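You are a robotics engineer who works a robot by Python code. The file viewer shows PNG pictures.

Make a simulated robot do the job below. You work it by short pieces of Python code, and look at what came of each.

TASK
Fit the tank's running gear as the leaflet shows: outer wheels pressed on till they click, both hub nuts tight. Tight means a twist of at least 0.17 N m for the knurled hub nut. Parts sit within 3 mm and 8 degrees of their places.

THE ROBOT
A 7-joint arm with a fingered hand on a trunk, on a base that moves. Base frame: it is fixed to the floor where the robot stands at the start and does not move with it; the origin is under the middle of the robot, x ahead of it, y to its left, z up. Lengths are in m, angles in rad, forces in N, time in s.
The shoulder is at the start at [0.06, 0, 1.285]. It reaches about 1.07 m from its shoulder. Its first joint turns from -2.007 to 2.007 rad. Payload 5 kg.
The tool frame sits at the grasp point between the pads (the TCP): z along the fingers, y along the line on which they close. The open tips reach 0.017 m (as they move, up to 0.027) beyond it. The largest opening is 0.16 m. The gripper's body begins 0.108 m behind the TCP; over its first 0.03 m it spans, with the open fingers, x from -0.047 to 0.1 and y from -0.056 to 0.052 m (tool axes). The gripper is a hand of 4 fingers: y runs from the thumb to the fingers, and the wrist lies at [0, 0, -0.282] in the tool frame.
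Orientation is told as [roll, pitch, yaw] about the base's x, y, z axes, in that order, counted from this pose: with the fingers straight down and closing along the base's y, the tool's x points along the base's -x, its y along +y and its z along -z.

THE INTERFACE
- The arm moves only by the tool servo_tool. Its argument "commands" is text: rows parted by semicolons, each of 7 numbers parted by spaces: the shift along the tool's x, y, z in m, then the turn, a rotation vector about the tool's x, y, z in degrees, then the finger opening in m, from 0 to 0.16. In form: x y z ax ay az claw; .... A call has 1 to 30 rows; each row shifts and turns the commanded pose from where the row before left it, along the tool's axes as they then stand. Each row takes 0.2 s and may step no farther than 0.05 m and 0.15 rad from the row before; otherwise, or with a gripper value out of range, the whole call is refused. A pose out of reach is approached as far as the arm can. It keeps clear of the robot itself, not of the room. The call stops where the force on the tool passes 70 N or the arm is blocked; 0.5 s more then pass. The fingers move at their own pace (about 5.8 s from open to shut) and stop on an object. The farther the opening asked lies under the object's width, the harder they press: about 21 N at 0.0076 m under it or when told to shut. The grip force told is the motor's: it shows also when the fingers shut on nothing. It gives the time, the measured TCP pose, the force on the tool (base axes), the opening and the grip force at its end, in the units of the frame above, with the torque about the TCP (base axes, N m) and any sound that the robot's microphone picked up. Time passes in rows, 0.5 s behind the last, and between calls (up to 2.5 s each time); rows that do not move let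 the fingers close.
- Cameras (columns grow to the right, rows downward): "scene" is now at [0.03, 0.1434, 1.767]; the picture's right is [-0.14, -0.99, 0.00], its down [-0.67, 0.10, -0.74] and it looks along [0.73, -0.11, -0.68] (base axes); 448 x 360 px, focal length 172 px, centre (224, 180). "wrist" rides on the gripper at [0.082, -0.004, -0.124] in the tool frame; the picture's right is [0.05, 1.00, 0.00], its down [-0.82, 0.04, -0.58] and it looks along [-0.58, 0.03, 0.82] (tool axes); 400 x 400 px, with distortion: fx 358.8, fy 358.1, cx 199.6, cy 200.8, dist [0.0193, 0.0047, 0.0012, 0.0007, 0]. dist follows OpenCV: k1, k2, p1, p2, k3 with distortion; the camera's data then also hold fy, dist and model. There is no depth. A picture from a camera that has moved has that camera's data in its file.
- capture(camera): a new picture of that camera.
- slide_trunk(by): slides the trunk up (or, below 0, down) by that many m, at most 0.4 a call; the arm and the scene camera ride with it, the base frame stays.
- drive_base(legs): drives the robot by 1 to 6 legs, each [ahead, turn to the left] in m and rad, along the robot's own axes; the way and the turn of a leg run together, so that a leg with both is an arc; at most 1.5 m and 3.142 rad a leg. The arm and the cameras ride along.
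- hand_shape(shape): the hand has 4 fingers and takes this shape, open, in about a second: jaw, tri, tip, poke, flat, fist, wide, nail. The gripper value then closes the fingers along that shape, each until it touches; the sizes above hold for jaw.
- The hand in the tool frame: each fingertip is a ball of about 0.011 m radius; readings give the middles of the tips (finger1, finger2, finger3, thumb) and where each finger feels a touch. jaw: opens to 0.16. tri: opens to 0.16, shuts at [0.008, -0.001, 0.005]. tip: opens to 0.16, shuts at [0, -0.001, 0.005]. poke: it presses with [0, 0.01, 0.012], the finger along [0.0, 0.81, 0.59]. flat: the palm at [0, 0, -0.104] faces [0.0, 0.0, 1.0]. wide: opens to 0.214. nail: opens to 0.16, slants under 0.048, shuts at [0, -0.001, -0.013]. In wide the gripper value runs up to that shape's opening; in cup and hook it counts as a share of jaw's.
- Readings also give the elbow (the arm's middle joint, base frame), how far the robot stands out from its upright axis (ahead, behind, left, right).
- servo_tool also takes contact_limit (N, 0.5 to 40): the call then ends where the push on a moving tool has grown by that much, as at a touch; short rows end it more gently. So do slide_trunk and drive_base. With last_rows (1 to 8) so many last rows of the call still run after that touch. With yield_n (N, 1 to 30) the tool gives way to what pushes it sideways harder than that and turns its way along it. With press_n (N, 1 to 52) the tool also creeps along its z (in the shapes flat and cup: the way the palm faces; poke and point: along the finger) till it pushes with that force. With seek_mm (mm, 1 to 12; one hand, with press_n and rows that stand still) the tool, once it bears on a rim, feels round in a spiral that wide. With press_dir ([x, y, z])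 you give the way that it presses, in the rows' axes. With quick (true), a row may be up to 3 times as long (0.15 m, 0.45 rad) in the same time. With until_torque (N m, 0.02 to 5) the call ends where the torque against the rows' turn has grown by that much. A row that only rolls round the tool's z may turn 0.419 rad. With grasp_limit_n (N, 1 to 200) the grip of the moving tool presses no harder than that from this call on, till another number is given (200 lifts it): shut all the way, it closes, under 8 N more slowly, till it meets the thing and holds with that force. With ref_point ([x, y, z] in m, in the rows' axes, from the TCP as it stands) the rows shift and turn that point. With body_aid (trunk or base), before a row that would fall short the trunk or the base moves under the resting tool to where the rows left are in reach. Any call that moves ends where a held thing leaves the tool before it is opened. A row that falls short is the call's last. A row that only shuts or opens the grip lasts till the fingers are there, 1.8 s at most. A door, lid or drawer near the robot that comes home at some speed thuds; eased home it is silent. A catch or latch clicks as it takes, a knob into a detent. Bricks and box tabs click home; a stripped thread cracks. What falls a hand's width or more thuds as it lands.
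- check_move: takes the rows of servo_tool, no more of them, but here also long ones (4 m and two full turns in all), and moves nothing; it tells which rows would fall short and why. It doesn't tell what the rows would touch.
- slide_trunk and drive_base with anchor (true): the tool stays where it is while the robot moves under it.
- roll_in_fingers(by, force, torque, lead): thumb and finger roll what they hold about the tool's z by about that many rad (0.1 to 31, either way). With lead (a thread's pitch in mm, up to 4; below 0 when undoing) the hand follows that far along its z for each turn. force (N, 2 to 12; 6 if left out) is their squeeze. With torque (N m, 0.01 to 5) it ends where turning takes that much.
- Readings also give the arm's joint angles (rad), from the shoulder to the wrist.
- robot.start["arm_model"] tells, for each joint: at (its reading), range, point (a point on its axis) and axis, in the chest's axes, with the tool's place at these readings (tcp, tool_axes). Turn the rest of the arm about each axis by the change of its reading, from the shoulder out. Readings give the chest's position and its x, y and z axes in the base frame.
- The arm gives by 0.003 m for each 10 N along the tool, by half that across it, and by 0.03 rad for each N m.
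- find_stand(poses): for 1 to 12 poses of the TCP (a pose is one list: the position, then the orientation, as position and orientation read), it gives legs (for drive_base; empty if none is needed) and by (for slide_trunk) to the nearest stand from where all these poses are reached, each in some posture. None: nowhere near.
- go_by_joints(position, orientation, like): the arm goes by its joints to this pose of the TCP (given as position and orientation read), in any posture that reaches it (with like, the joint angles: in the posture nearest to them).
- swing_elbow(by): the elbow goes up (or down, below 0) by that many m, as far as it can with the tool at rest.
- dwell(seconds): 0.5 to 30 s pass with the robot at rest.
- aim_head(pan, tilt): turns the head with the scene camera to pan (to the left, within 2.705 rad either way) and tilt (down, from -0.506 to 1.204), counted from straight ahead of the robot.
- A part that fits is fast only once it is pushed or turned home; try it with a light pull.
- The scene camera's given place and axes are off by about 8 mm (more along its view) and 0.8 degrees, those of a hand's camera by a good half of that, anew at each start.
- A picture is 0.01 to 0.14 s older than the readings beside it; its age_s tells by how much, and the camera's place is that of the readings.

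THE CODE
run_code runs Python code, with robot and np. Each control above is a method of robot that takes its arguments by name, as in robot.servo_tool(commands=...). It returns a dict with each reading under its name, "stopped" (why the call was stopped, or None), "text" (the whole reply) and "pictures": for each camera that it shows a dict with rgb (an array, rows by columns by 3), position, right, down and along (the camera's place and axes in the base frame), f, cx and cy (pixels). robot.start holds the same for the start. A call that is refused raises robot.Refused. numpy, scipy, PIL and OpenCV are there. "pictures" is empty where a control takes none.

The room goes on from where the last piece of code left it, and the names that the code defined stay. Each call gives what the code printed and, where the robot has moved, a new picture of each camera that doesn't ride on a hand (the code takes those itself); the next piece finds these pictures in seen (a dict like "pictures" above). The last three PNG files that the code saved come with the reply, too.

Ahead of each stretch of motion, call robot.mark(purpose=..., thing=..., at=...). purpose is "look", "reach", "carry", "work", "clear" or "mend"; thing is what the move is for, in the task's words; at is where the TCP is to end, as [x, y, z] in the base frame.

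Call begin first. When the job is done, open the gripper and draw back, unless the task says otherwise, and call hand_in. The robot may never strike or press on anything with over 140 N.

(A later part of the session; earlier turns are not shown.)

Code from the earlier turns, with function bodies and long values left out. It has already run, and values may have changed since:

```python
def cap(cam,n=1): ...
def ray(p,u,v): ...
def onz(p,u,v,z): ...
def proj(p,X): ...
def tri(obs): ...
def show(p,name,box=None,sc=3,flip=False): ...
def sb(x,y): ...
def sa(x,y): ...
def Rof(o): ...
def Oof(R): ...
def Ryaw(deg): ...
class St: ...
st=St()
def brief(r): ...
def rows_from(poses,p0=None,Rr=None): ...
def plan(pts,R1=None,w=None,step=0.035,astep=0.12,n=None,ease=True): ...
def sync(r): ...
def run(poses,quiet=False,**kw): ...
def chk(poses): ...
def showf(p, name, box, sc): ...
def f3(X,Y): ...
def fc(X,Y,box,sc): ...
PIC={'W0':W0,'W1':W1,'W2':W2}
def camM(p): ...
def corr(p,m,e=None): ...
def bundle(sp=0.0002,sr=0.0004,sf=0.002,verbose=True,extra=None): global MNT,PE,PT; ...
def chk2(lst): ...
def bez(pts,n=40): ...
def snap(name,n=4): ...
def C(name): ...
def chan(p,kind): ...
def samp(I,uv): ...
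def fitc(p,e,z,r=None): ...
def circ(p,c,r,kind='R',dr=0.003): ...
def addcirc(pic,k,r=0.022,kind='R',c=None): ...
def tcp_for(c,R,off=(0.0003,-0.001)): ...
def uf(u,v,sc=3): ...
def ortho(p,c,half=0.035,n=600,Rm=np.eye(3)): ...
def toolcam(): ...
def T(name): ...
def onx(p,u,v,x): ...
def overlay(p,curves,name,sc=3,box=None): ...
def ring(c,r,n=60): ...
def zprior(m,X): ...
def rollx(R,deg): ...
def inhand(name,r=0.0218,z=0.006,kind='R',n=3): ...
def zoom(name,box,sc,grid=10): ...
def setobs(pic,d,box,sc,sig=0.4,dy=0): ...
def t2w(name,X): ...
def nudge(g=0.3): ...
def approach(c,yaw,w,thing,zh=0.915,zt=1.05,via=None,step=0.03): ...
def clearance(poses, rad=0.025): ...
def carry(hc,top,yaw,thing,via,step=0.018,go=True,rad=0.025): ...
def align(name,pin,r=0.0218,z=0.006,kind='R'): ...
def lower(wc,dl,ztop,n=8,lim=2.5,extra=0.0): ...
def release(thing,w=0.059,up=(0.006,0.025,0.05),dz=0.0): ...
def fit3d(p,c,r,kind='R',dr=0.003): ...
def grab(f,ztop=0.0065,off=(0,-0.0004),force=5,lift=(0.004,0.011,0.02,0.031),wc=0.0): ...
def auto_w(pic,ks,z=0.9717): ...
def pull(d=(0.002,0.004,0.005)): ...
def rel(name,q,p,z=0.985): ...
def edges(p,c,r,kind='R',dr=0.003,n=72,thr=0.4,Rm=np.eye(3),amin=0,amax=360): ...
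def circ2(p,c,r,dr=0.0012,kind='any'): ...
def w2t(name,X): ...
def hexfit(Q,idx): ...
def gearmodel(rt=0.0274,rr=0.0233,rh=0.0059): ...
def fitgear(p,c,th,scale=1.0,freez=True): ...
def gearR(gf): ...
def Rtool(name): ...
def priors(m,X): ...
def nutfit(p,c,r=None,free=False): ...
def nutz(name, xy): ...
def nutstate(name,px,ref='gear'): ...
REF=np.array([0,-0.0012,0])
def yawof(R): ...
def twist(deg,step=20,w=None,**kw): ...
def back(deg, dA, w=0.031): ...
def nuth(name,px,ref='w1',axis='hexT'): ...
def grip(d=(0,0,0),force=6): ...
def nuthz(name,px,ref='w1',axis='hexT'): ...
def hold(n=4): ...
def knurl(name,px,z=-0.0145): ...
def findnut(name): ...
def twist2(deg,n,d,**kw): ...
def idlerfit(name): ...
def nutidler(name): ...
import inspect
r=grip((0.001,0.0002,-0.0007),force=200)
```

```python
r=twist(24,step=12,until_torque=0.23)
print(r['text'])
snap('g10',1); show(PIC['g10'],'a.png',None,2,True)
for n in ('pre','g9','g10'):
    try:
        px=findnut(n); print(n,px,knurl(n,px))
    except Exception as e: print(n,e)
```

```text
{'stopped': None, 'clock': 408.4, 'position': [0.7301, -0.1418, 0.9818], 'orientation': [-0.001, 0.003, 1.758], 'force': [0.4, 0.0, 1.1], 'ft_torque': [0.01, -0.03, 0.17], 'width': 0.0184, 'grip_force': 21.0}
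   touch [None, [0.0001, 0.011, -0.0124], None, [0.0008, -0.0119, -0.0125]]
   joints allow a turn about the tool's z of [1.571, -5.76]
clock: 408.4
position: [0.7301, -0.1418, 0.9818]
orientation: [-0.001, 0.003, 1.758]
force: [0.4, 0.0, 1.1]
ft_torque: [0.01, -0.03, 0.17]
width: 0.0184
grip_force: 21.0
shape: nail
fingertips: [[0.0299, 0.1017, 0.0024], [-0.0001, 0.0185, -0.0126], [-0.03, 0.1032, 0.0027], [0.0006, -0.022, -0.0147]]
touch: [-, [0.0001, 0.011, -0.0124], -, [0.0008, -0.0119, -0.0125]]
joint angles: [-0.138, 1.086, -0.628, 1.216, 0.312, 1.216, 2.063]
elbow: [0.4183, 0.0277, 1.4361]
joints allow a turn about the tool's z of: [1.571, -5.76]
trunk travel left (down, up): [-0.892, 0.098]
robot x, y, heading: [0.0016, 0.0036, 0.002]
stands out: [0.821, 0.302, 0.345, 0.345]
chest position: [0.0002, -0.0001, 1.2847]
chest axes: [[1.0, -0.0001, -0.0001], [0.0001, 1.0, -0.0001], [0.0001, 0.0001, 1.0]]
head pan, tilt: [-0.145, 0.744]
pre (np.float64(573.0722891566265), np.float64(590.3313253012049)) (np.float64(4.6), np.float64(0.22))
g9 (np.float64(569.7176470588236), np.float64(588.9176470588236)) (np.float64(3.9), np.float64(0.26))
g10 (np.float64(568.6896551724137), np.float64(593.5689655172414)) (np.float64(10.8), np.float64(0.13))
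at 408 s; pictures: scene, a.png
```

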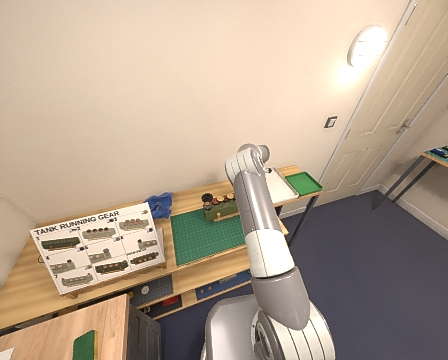

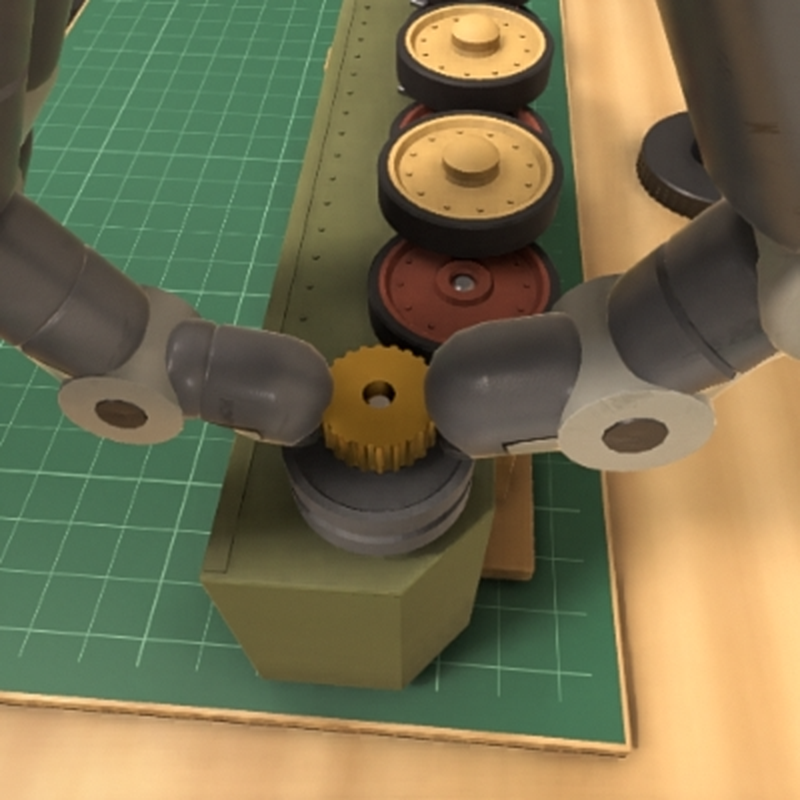

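```python
r=twist(18,step=9,until_torque=0.09)
print(r['text'])
snap('g11',1); show(PIC['g11'],'a.png',None,2,True)
for n in ('g11',):
    try:
        px=findnut(n); print(n,px,knurl(n,px))
    except Exception as e: print(n,e)
```

```text
{'stopped': None, 'clock': 409.1, 'position': [0.7303, -0.1417, 0.9819], 'orientation': [-0.003, 0.003, 1.449], 'force': [-0.1, 0.5, 2.2], 'ft_torque': [-0.02, -0.03, 0.25], 'width': 0.0184, 'grip_force': 21.6}
   touch [None, [-0.0005, 0.011, -0.0128], None, [0.0014, -0.0135, -0.0138]]
   joints allow a turn about the tool's z of [1.222, -6.109]
clock: 409.1
position: [0.7303, -0.1417, 0.9819]
orientation: [-0.003, 0.003, 1.449]
force: [-0.1, 0.5, 2.2]
ft_torque: [-0.02, -0.03, 0.25]
width: 0.0184
grip_force: 21.6
shape: nail
fingertips: [[0.0299, 0.1017, 0.0024], [-0.0001, 0.0185, -0.0126], [-0.0298, 0.1016, 0.0025], [0.0006, -0.022, -0.0147]]
touch: [-, [-0.0005, 0.011, -0.0128], -, [0.0014, -0.0135, -0.0138]]
joint angles: [-0.173, 1.108, -0.7, 1.216, 0.379, 1.243, 2.327]
elbow: [0.4182, 0.0342, 1.4287]
joints allow a turn about the tool's z of: [1.222, -6.109]
trunk travel left (down, up): [-0.892, 0.098]
robot x, y, heading: [0.0016, 0.0036, 0.002]
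stands out: [0.821, 0.302, 0.345, 0.345]
chest position: [-0.0, 0.0, 1.2848]
chest axes: [[1.0, 0.0, 0.0001], [0.0, 1.0, -0.0001], [-0.0001, 0.0001, 1.0]]
head pan, tilt: [-0.145, 0.744]
g11 (np.float64(567.831081081081), np.float64(592.9662162162163)) (np.float64(2.1), np.float64(0.19))
at 409 s; pictures: scene, a.png
```

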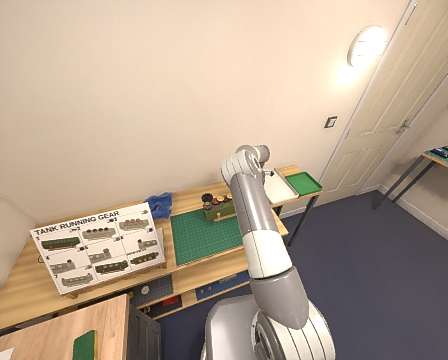

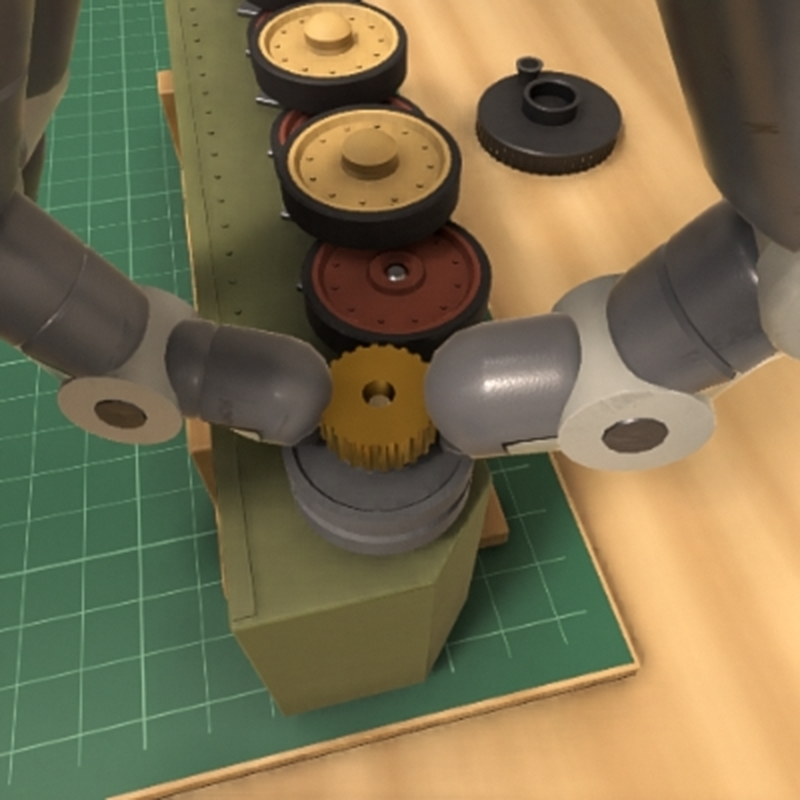

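```python
p0=st.p.copy()
poses=[(p0,st.R,0.036),(p0+[0,0,0.008],st.R,0.036),(p0+[0,0,0.025],st.R,0.036),(p0+[0,0,0.052],st.R,0.041),(p0+[-0.005,0,0.085],st.R,0.046),(p0+[-0.018,-0.003,0.118],st.R,0.051),(p0+[-0.038,-0.008,0.145],st.R,0.056),(p0+[-0.058,-0.013,0.162],st.R,0.061),(p0+[-0.07,-0.016,0.17],st.R,0.066)]
print(robot.check_move(commands=rows_from(poses))['text'])
```

```text
every row is in reach
fingertips at the last pose, as now bent (base frame): [[0.556, -0.174, 1.149], [0.643, -0.155, 1.164], [0.564, -0.115, 1.149], [0.683, -0.16, 1.166]]
at 409 s; pictures: scene
```

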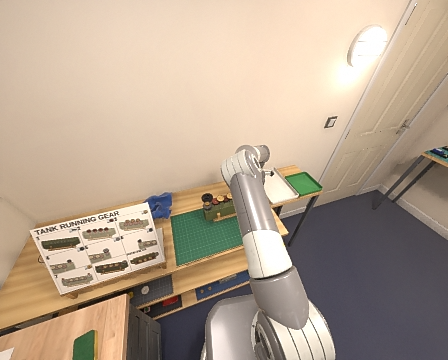

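```python
poses=[(q,R,(0.036 if i<3 else 0.07)) for i,(q,R,w) in enumerate(poses)]
robot.mark(purpose='clear',thing='hub nut',at=poses[-1][0].tolist())
r=run(poses); print(r['text'])
snap('fin',4); show(PIC['fin'],'a.png',None,3,True)
from PIL import Image
s=cap('scene'); Image.fromarray(np.uint8(np.clip(s['rgb'],0,255))).crop((20,140,340,310)).resize((1600,850),Image.LANCZOS).save('b.png')
s0=robot.start['pictures']['scene']; Image.fromarray(np.uint8(s0['rgb'])).crop((20,140,340,310)).resize((1600,850),Image.LANCZOS).save('c.png')
```

```text
{'stopped': None, 'clock': 412.3, 'position': [0.6616, -0.1581, 1.15], 'orientation': [-0.003, 0.003, 1.447], 'force': [0.1, 0.0, 0.1], 'ft_torque': [0.01, -0.01, -0.01], 'width': 0.0701, 'grip_force': 0.1}
   joints allow a turn about the tool's z of [1.92, -5.934]
clock: 412.3
position: [0.6616, -0.1581, 1.15]
orientation: [-0.003, 0.003, 1.447]
force: [0.1, 0.0, 0.1]
ft_torque: [0.01, -0.01, -0.01]
width: 0.0701
grip_force: 0.1
shape: nail
fingertips: [[0.0295, 0.1254, -0.0147], [-0.0001, 0.0464, 0.0053], [-0.0305, 0.1214, -0.0121], [-0.0003, -0.0484, 0.0029]]
joint angles: [-0.257, 0.745, -0.803, 1.44, 0.154, 1.403, 2.248]
elbow: [0.3402, 0.0447, 1.5507]
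joints allow a turn about the tool's z of: [1.92, -5.934]
trunk travel left (down, up): [-0.892, 0.098]
robot x, y, heading: [0.0016, 0.0036, 0.002]
stands out: [0.755, 0.302, 0.345, 0.345]
chest position: [0.0001, 0.0, 1.2821]
chest axes: [[1.0, 0.0, -0.0002], [0.0, 1.0, 0.0], [0.0002, 0.0, 1.0]]
head pan, tilt: [-0.145, 0.744]
at 412 s; pictures: scene, a.png, b.png, c.png
```

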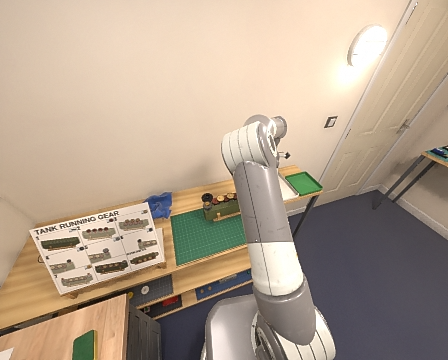

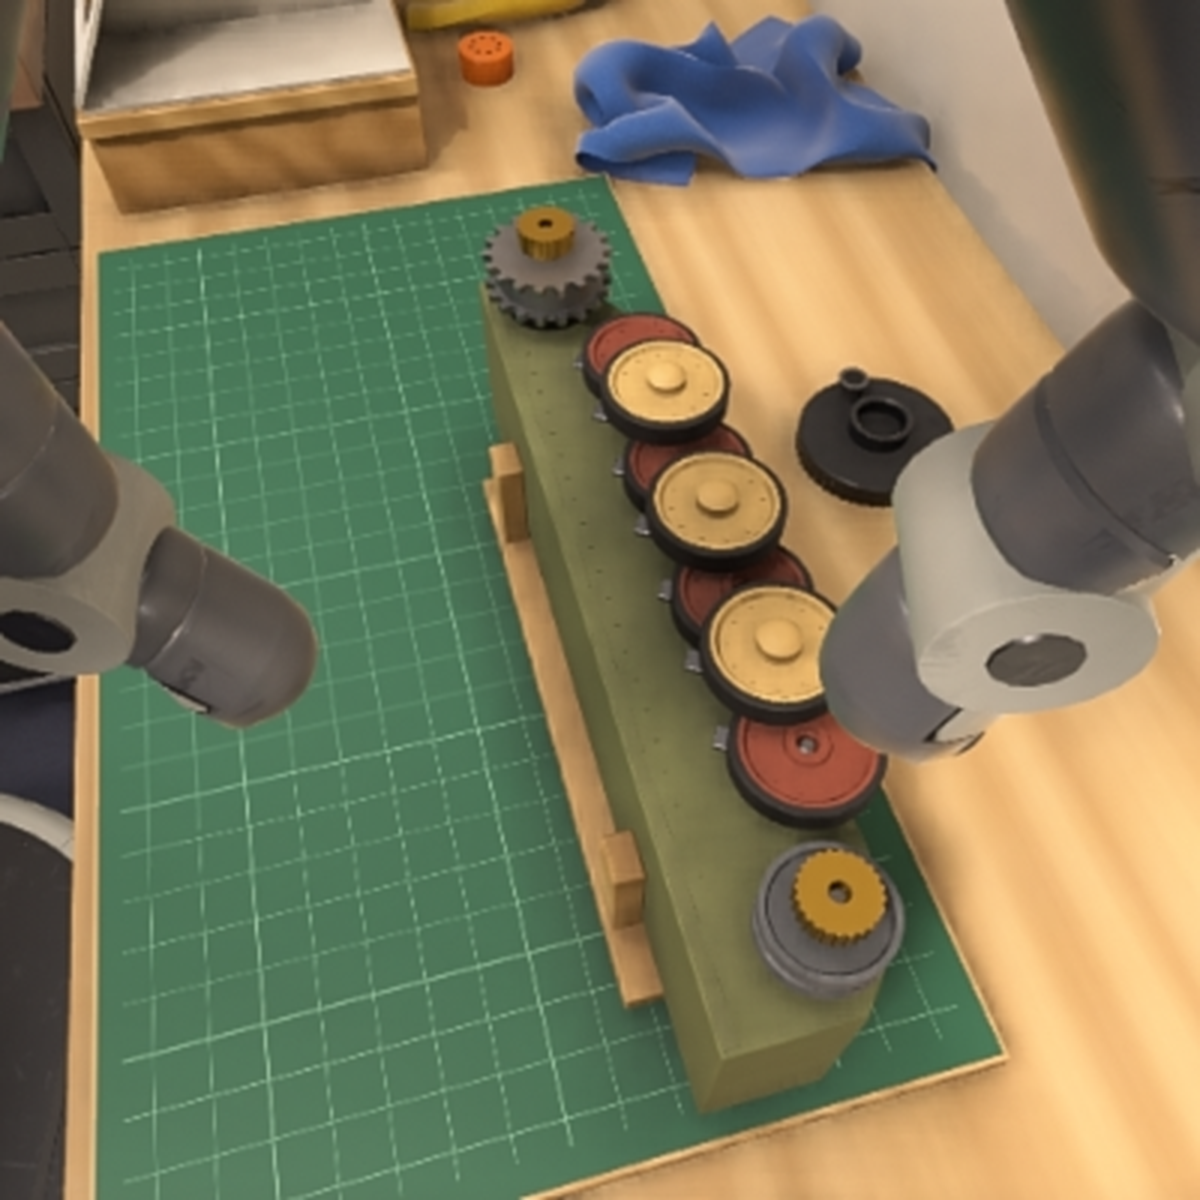

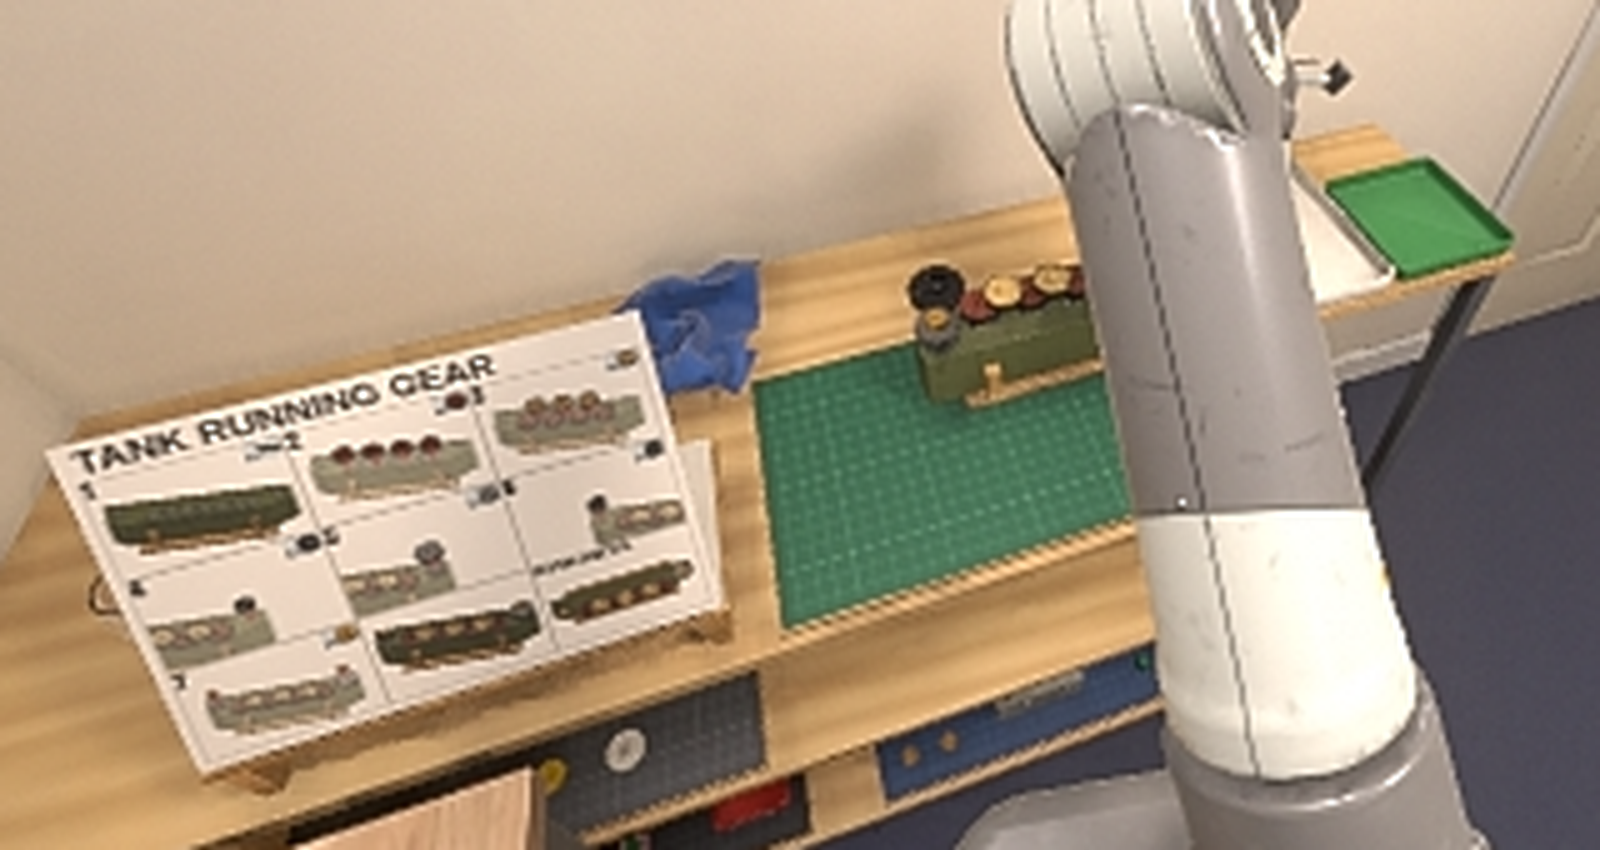

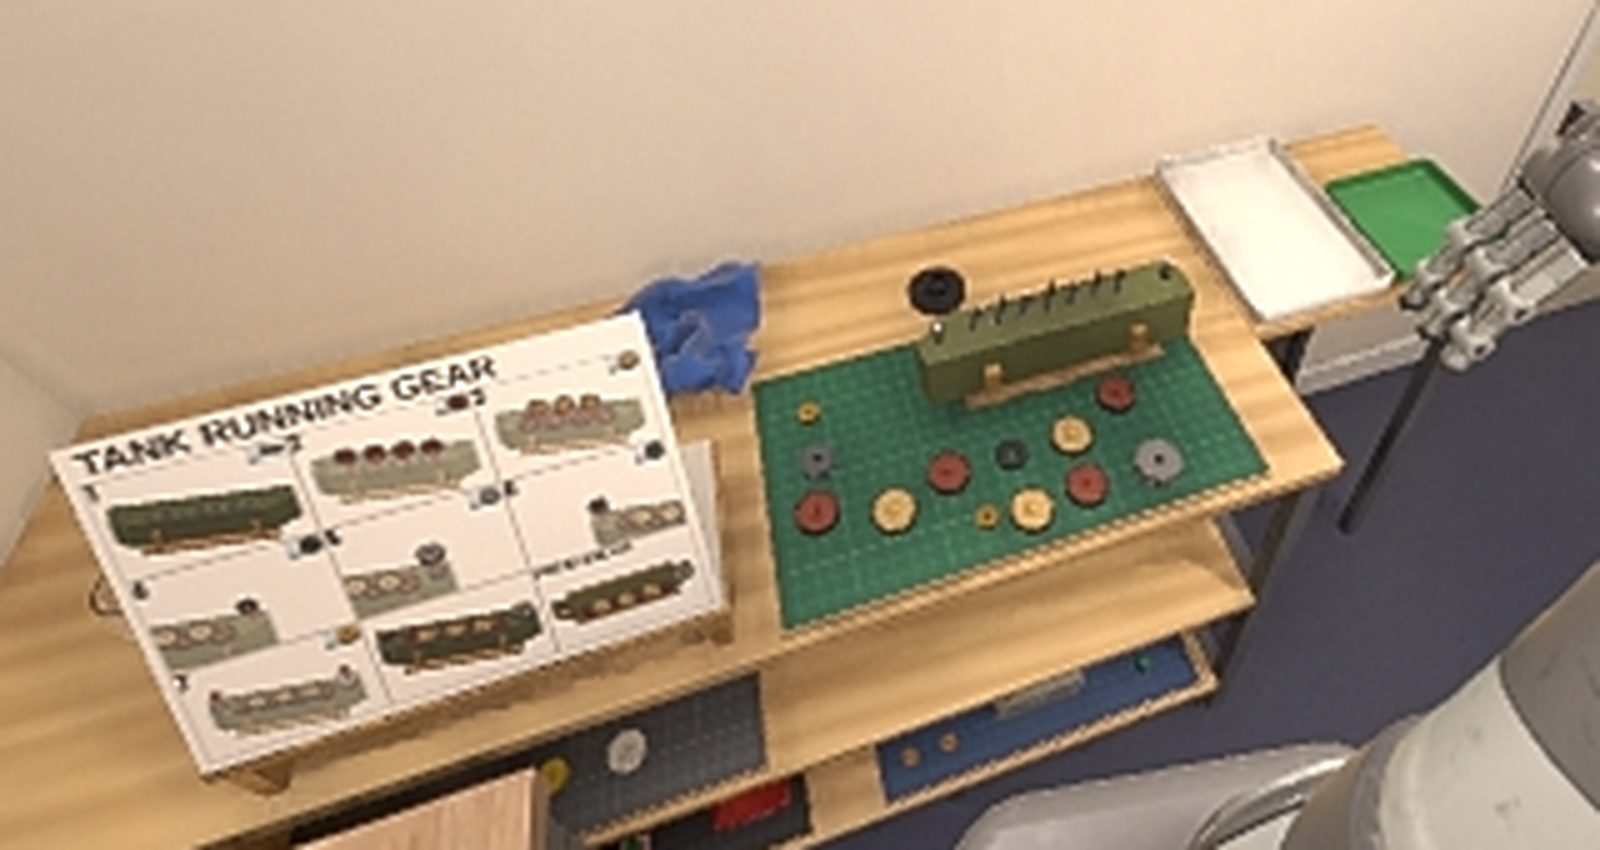

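Request:
hand_in()

```text
Handed in.
```

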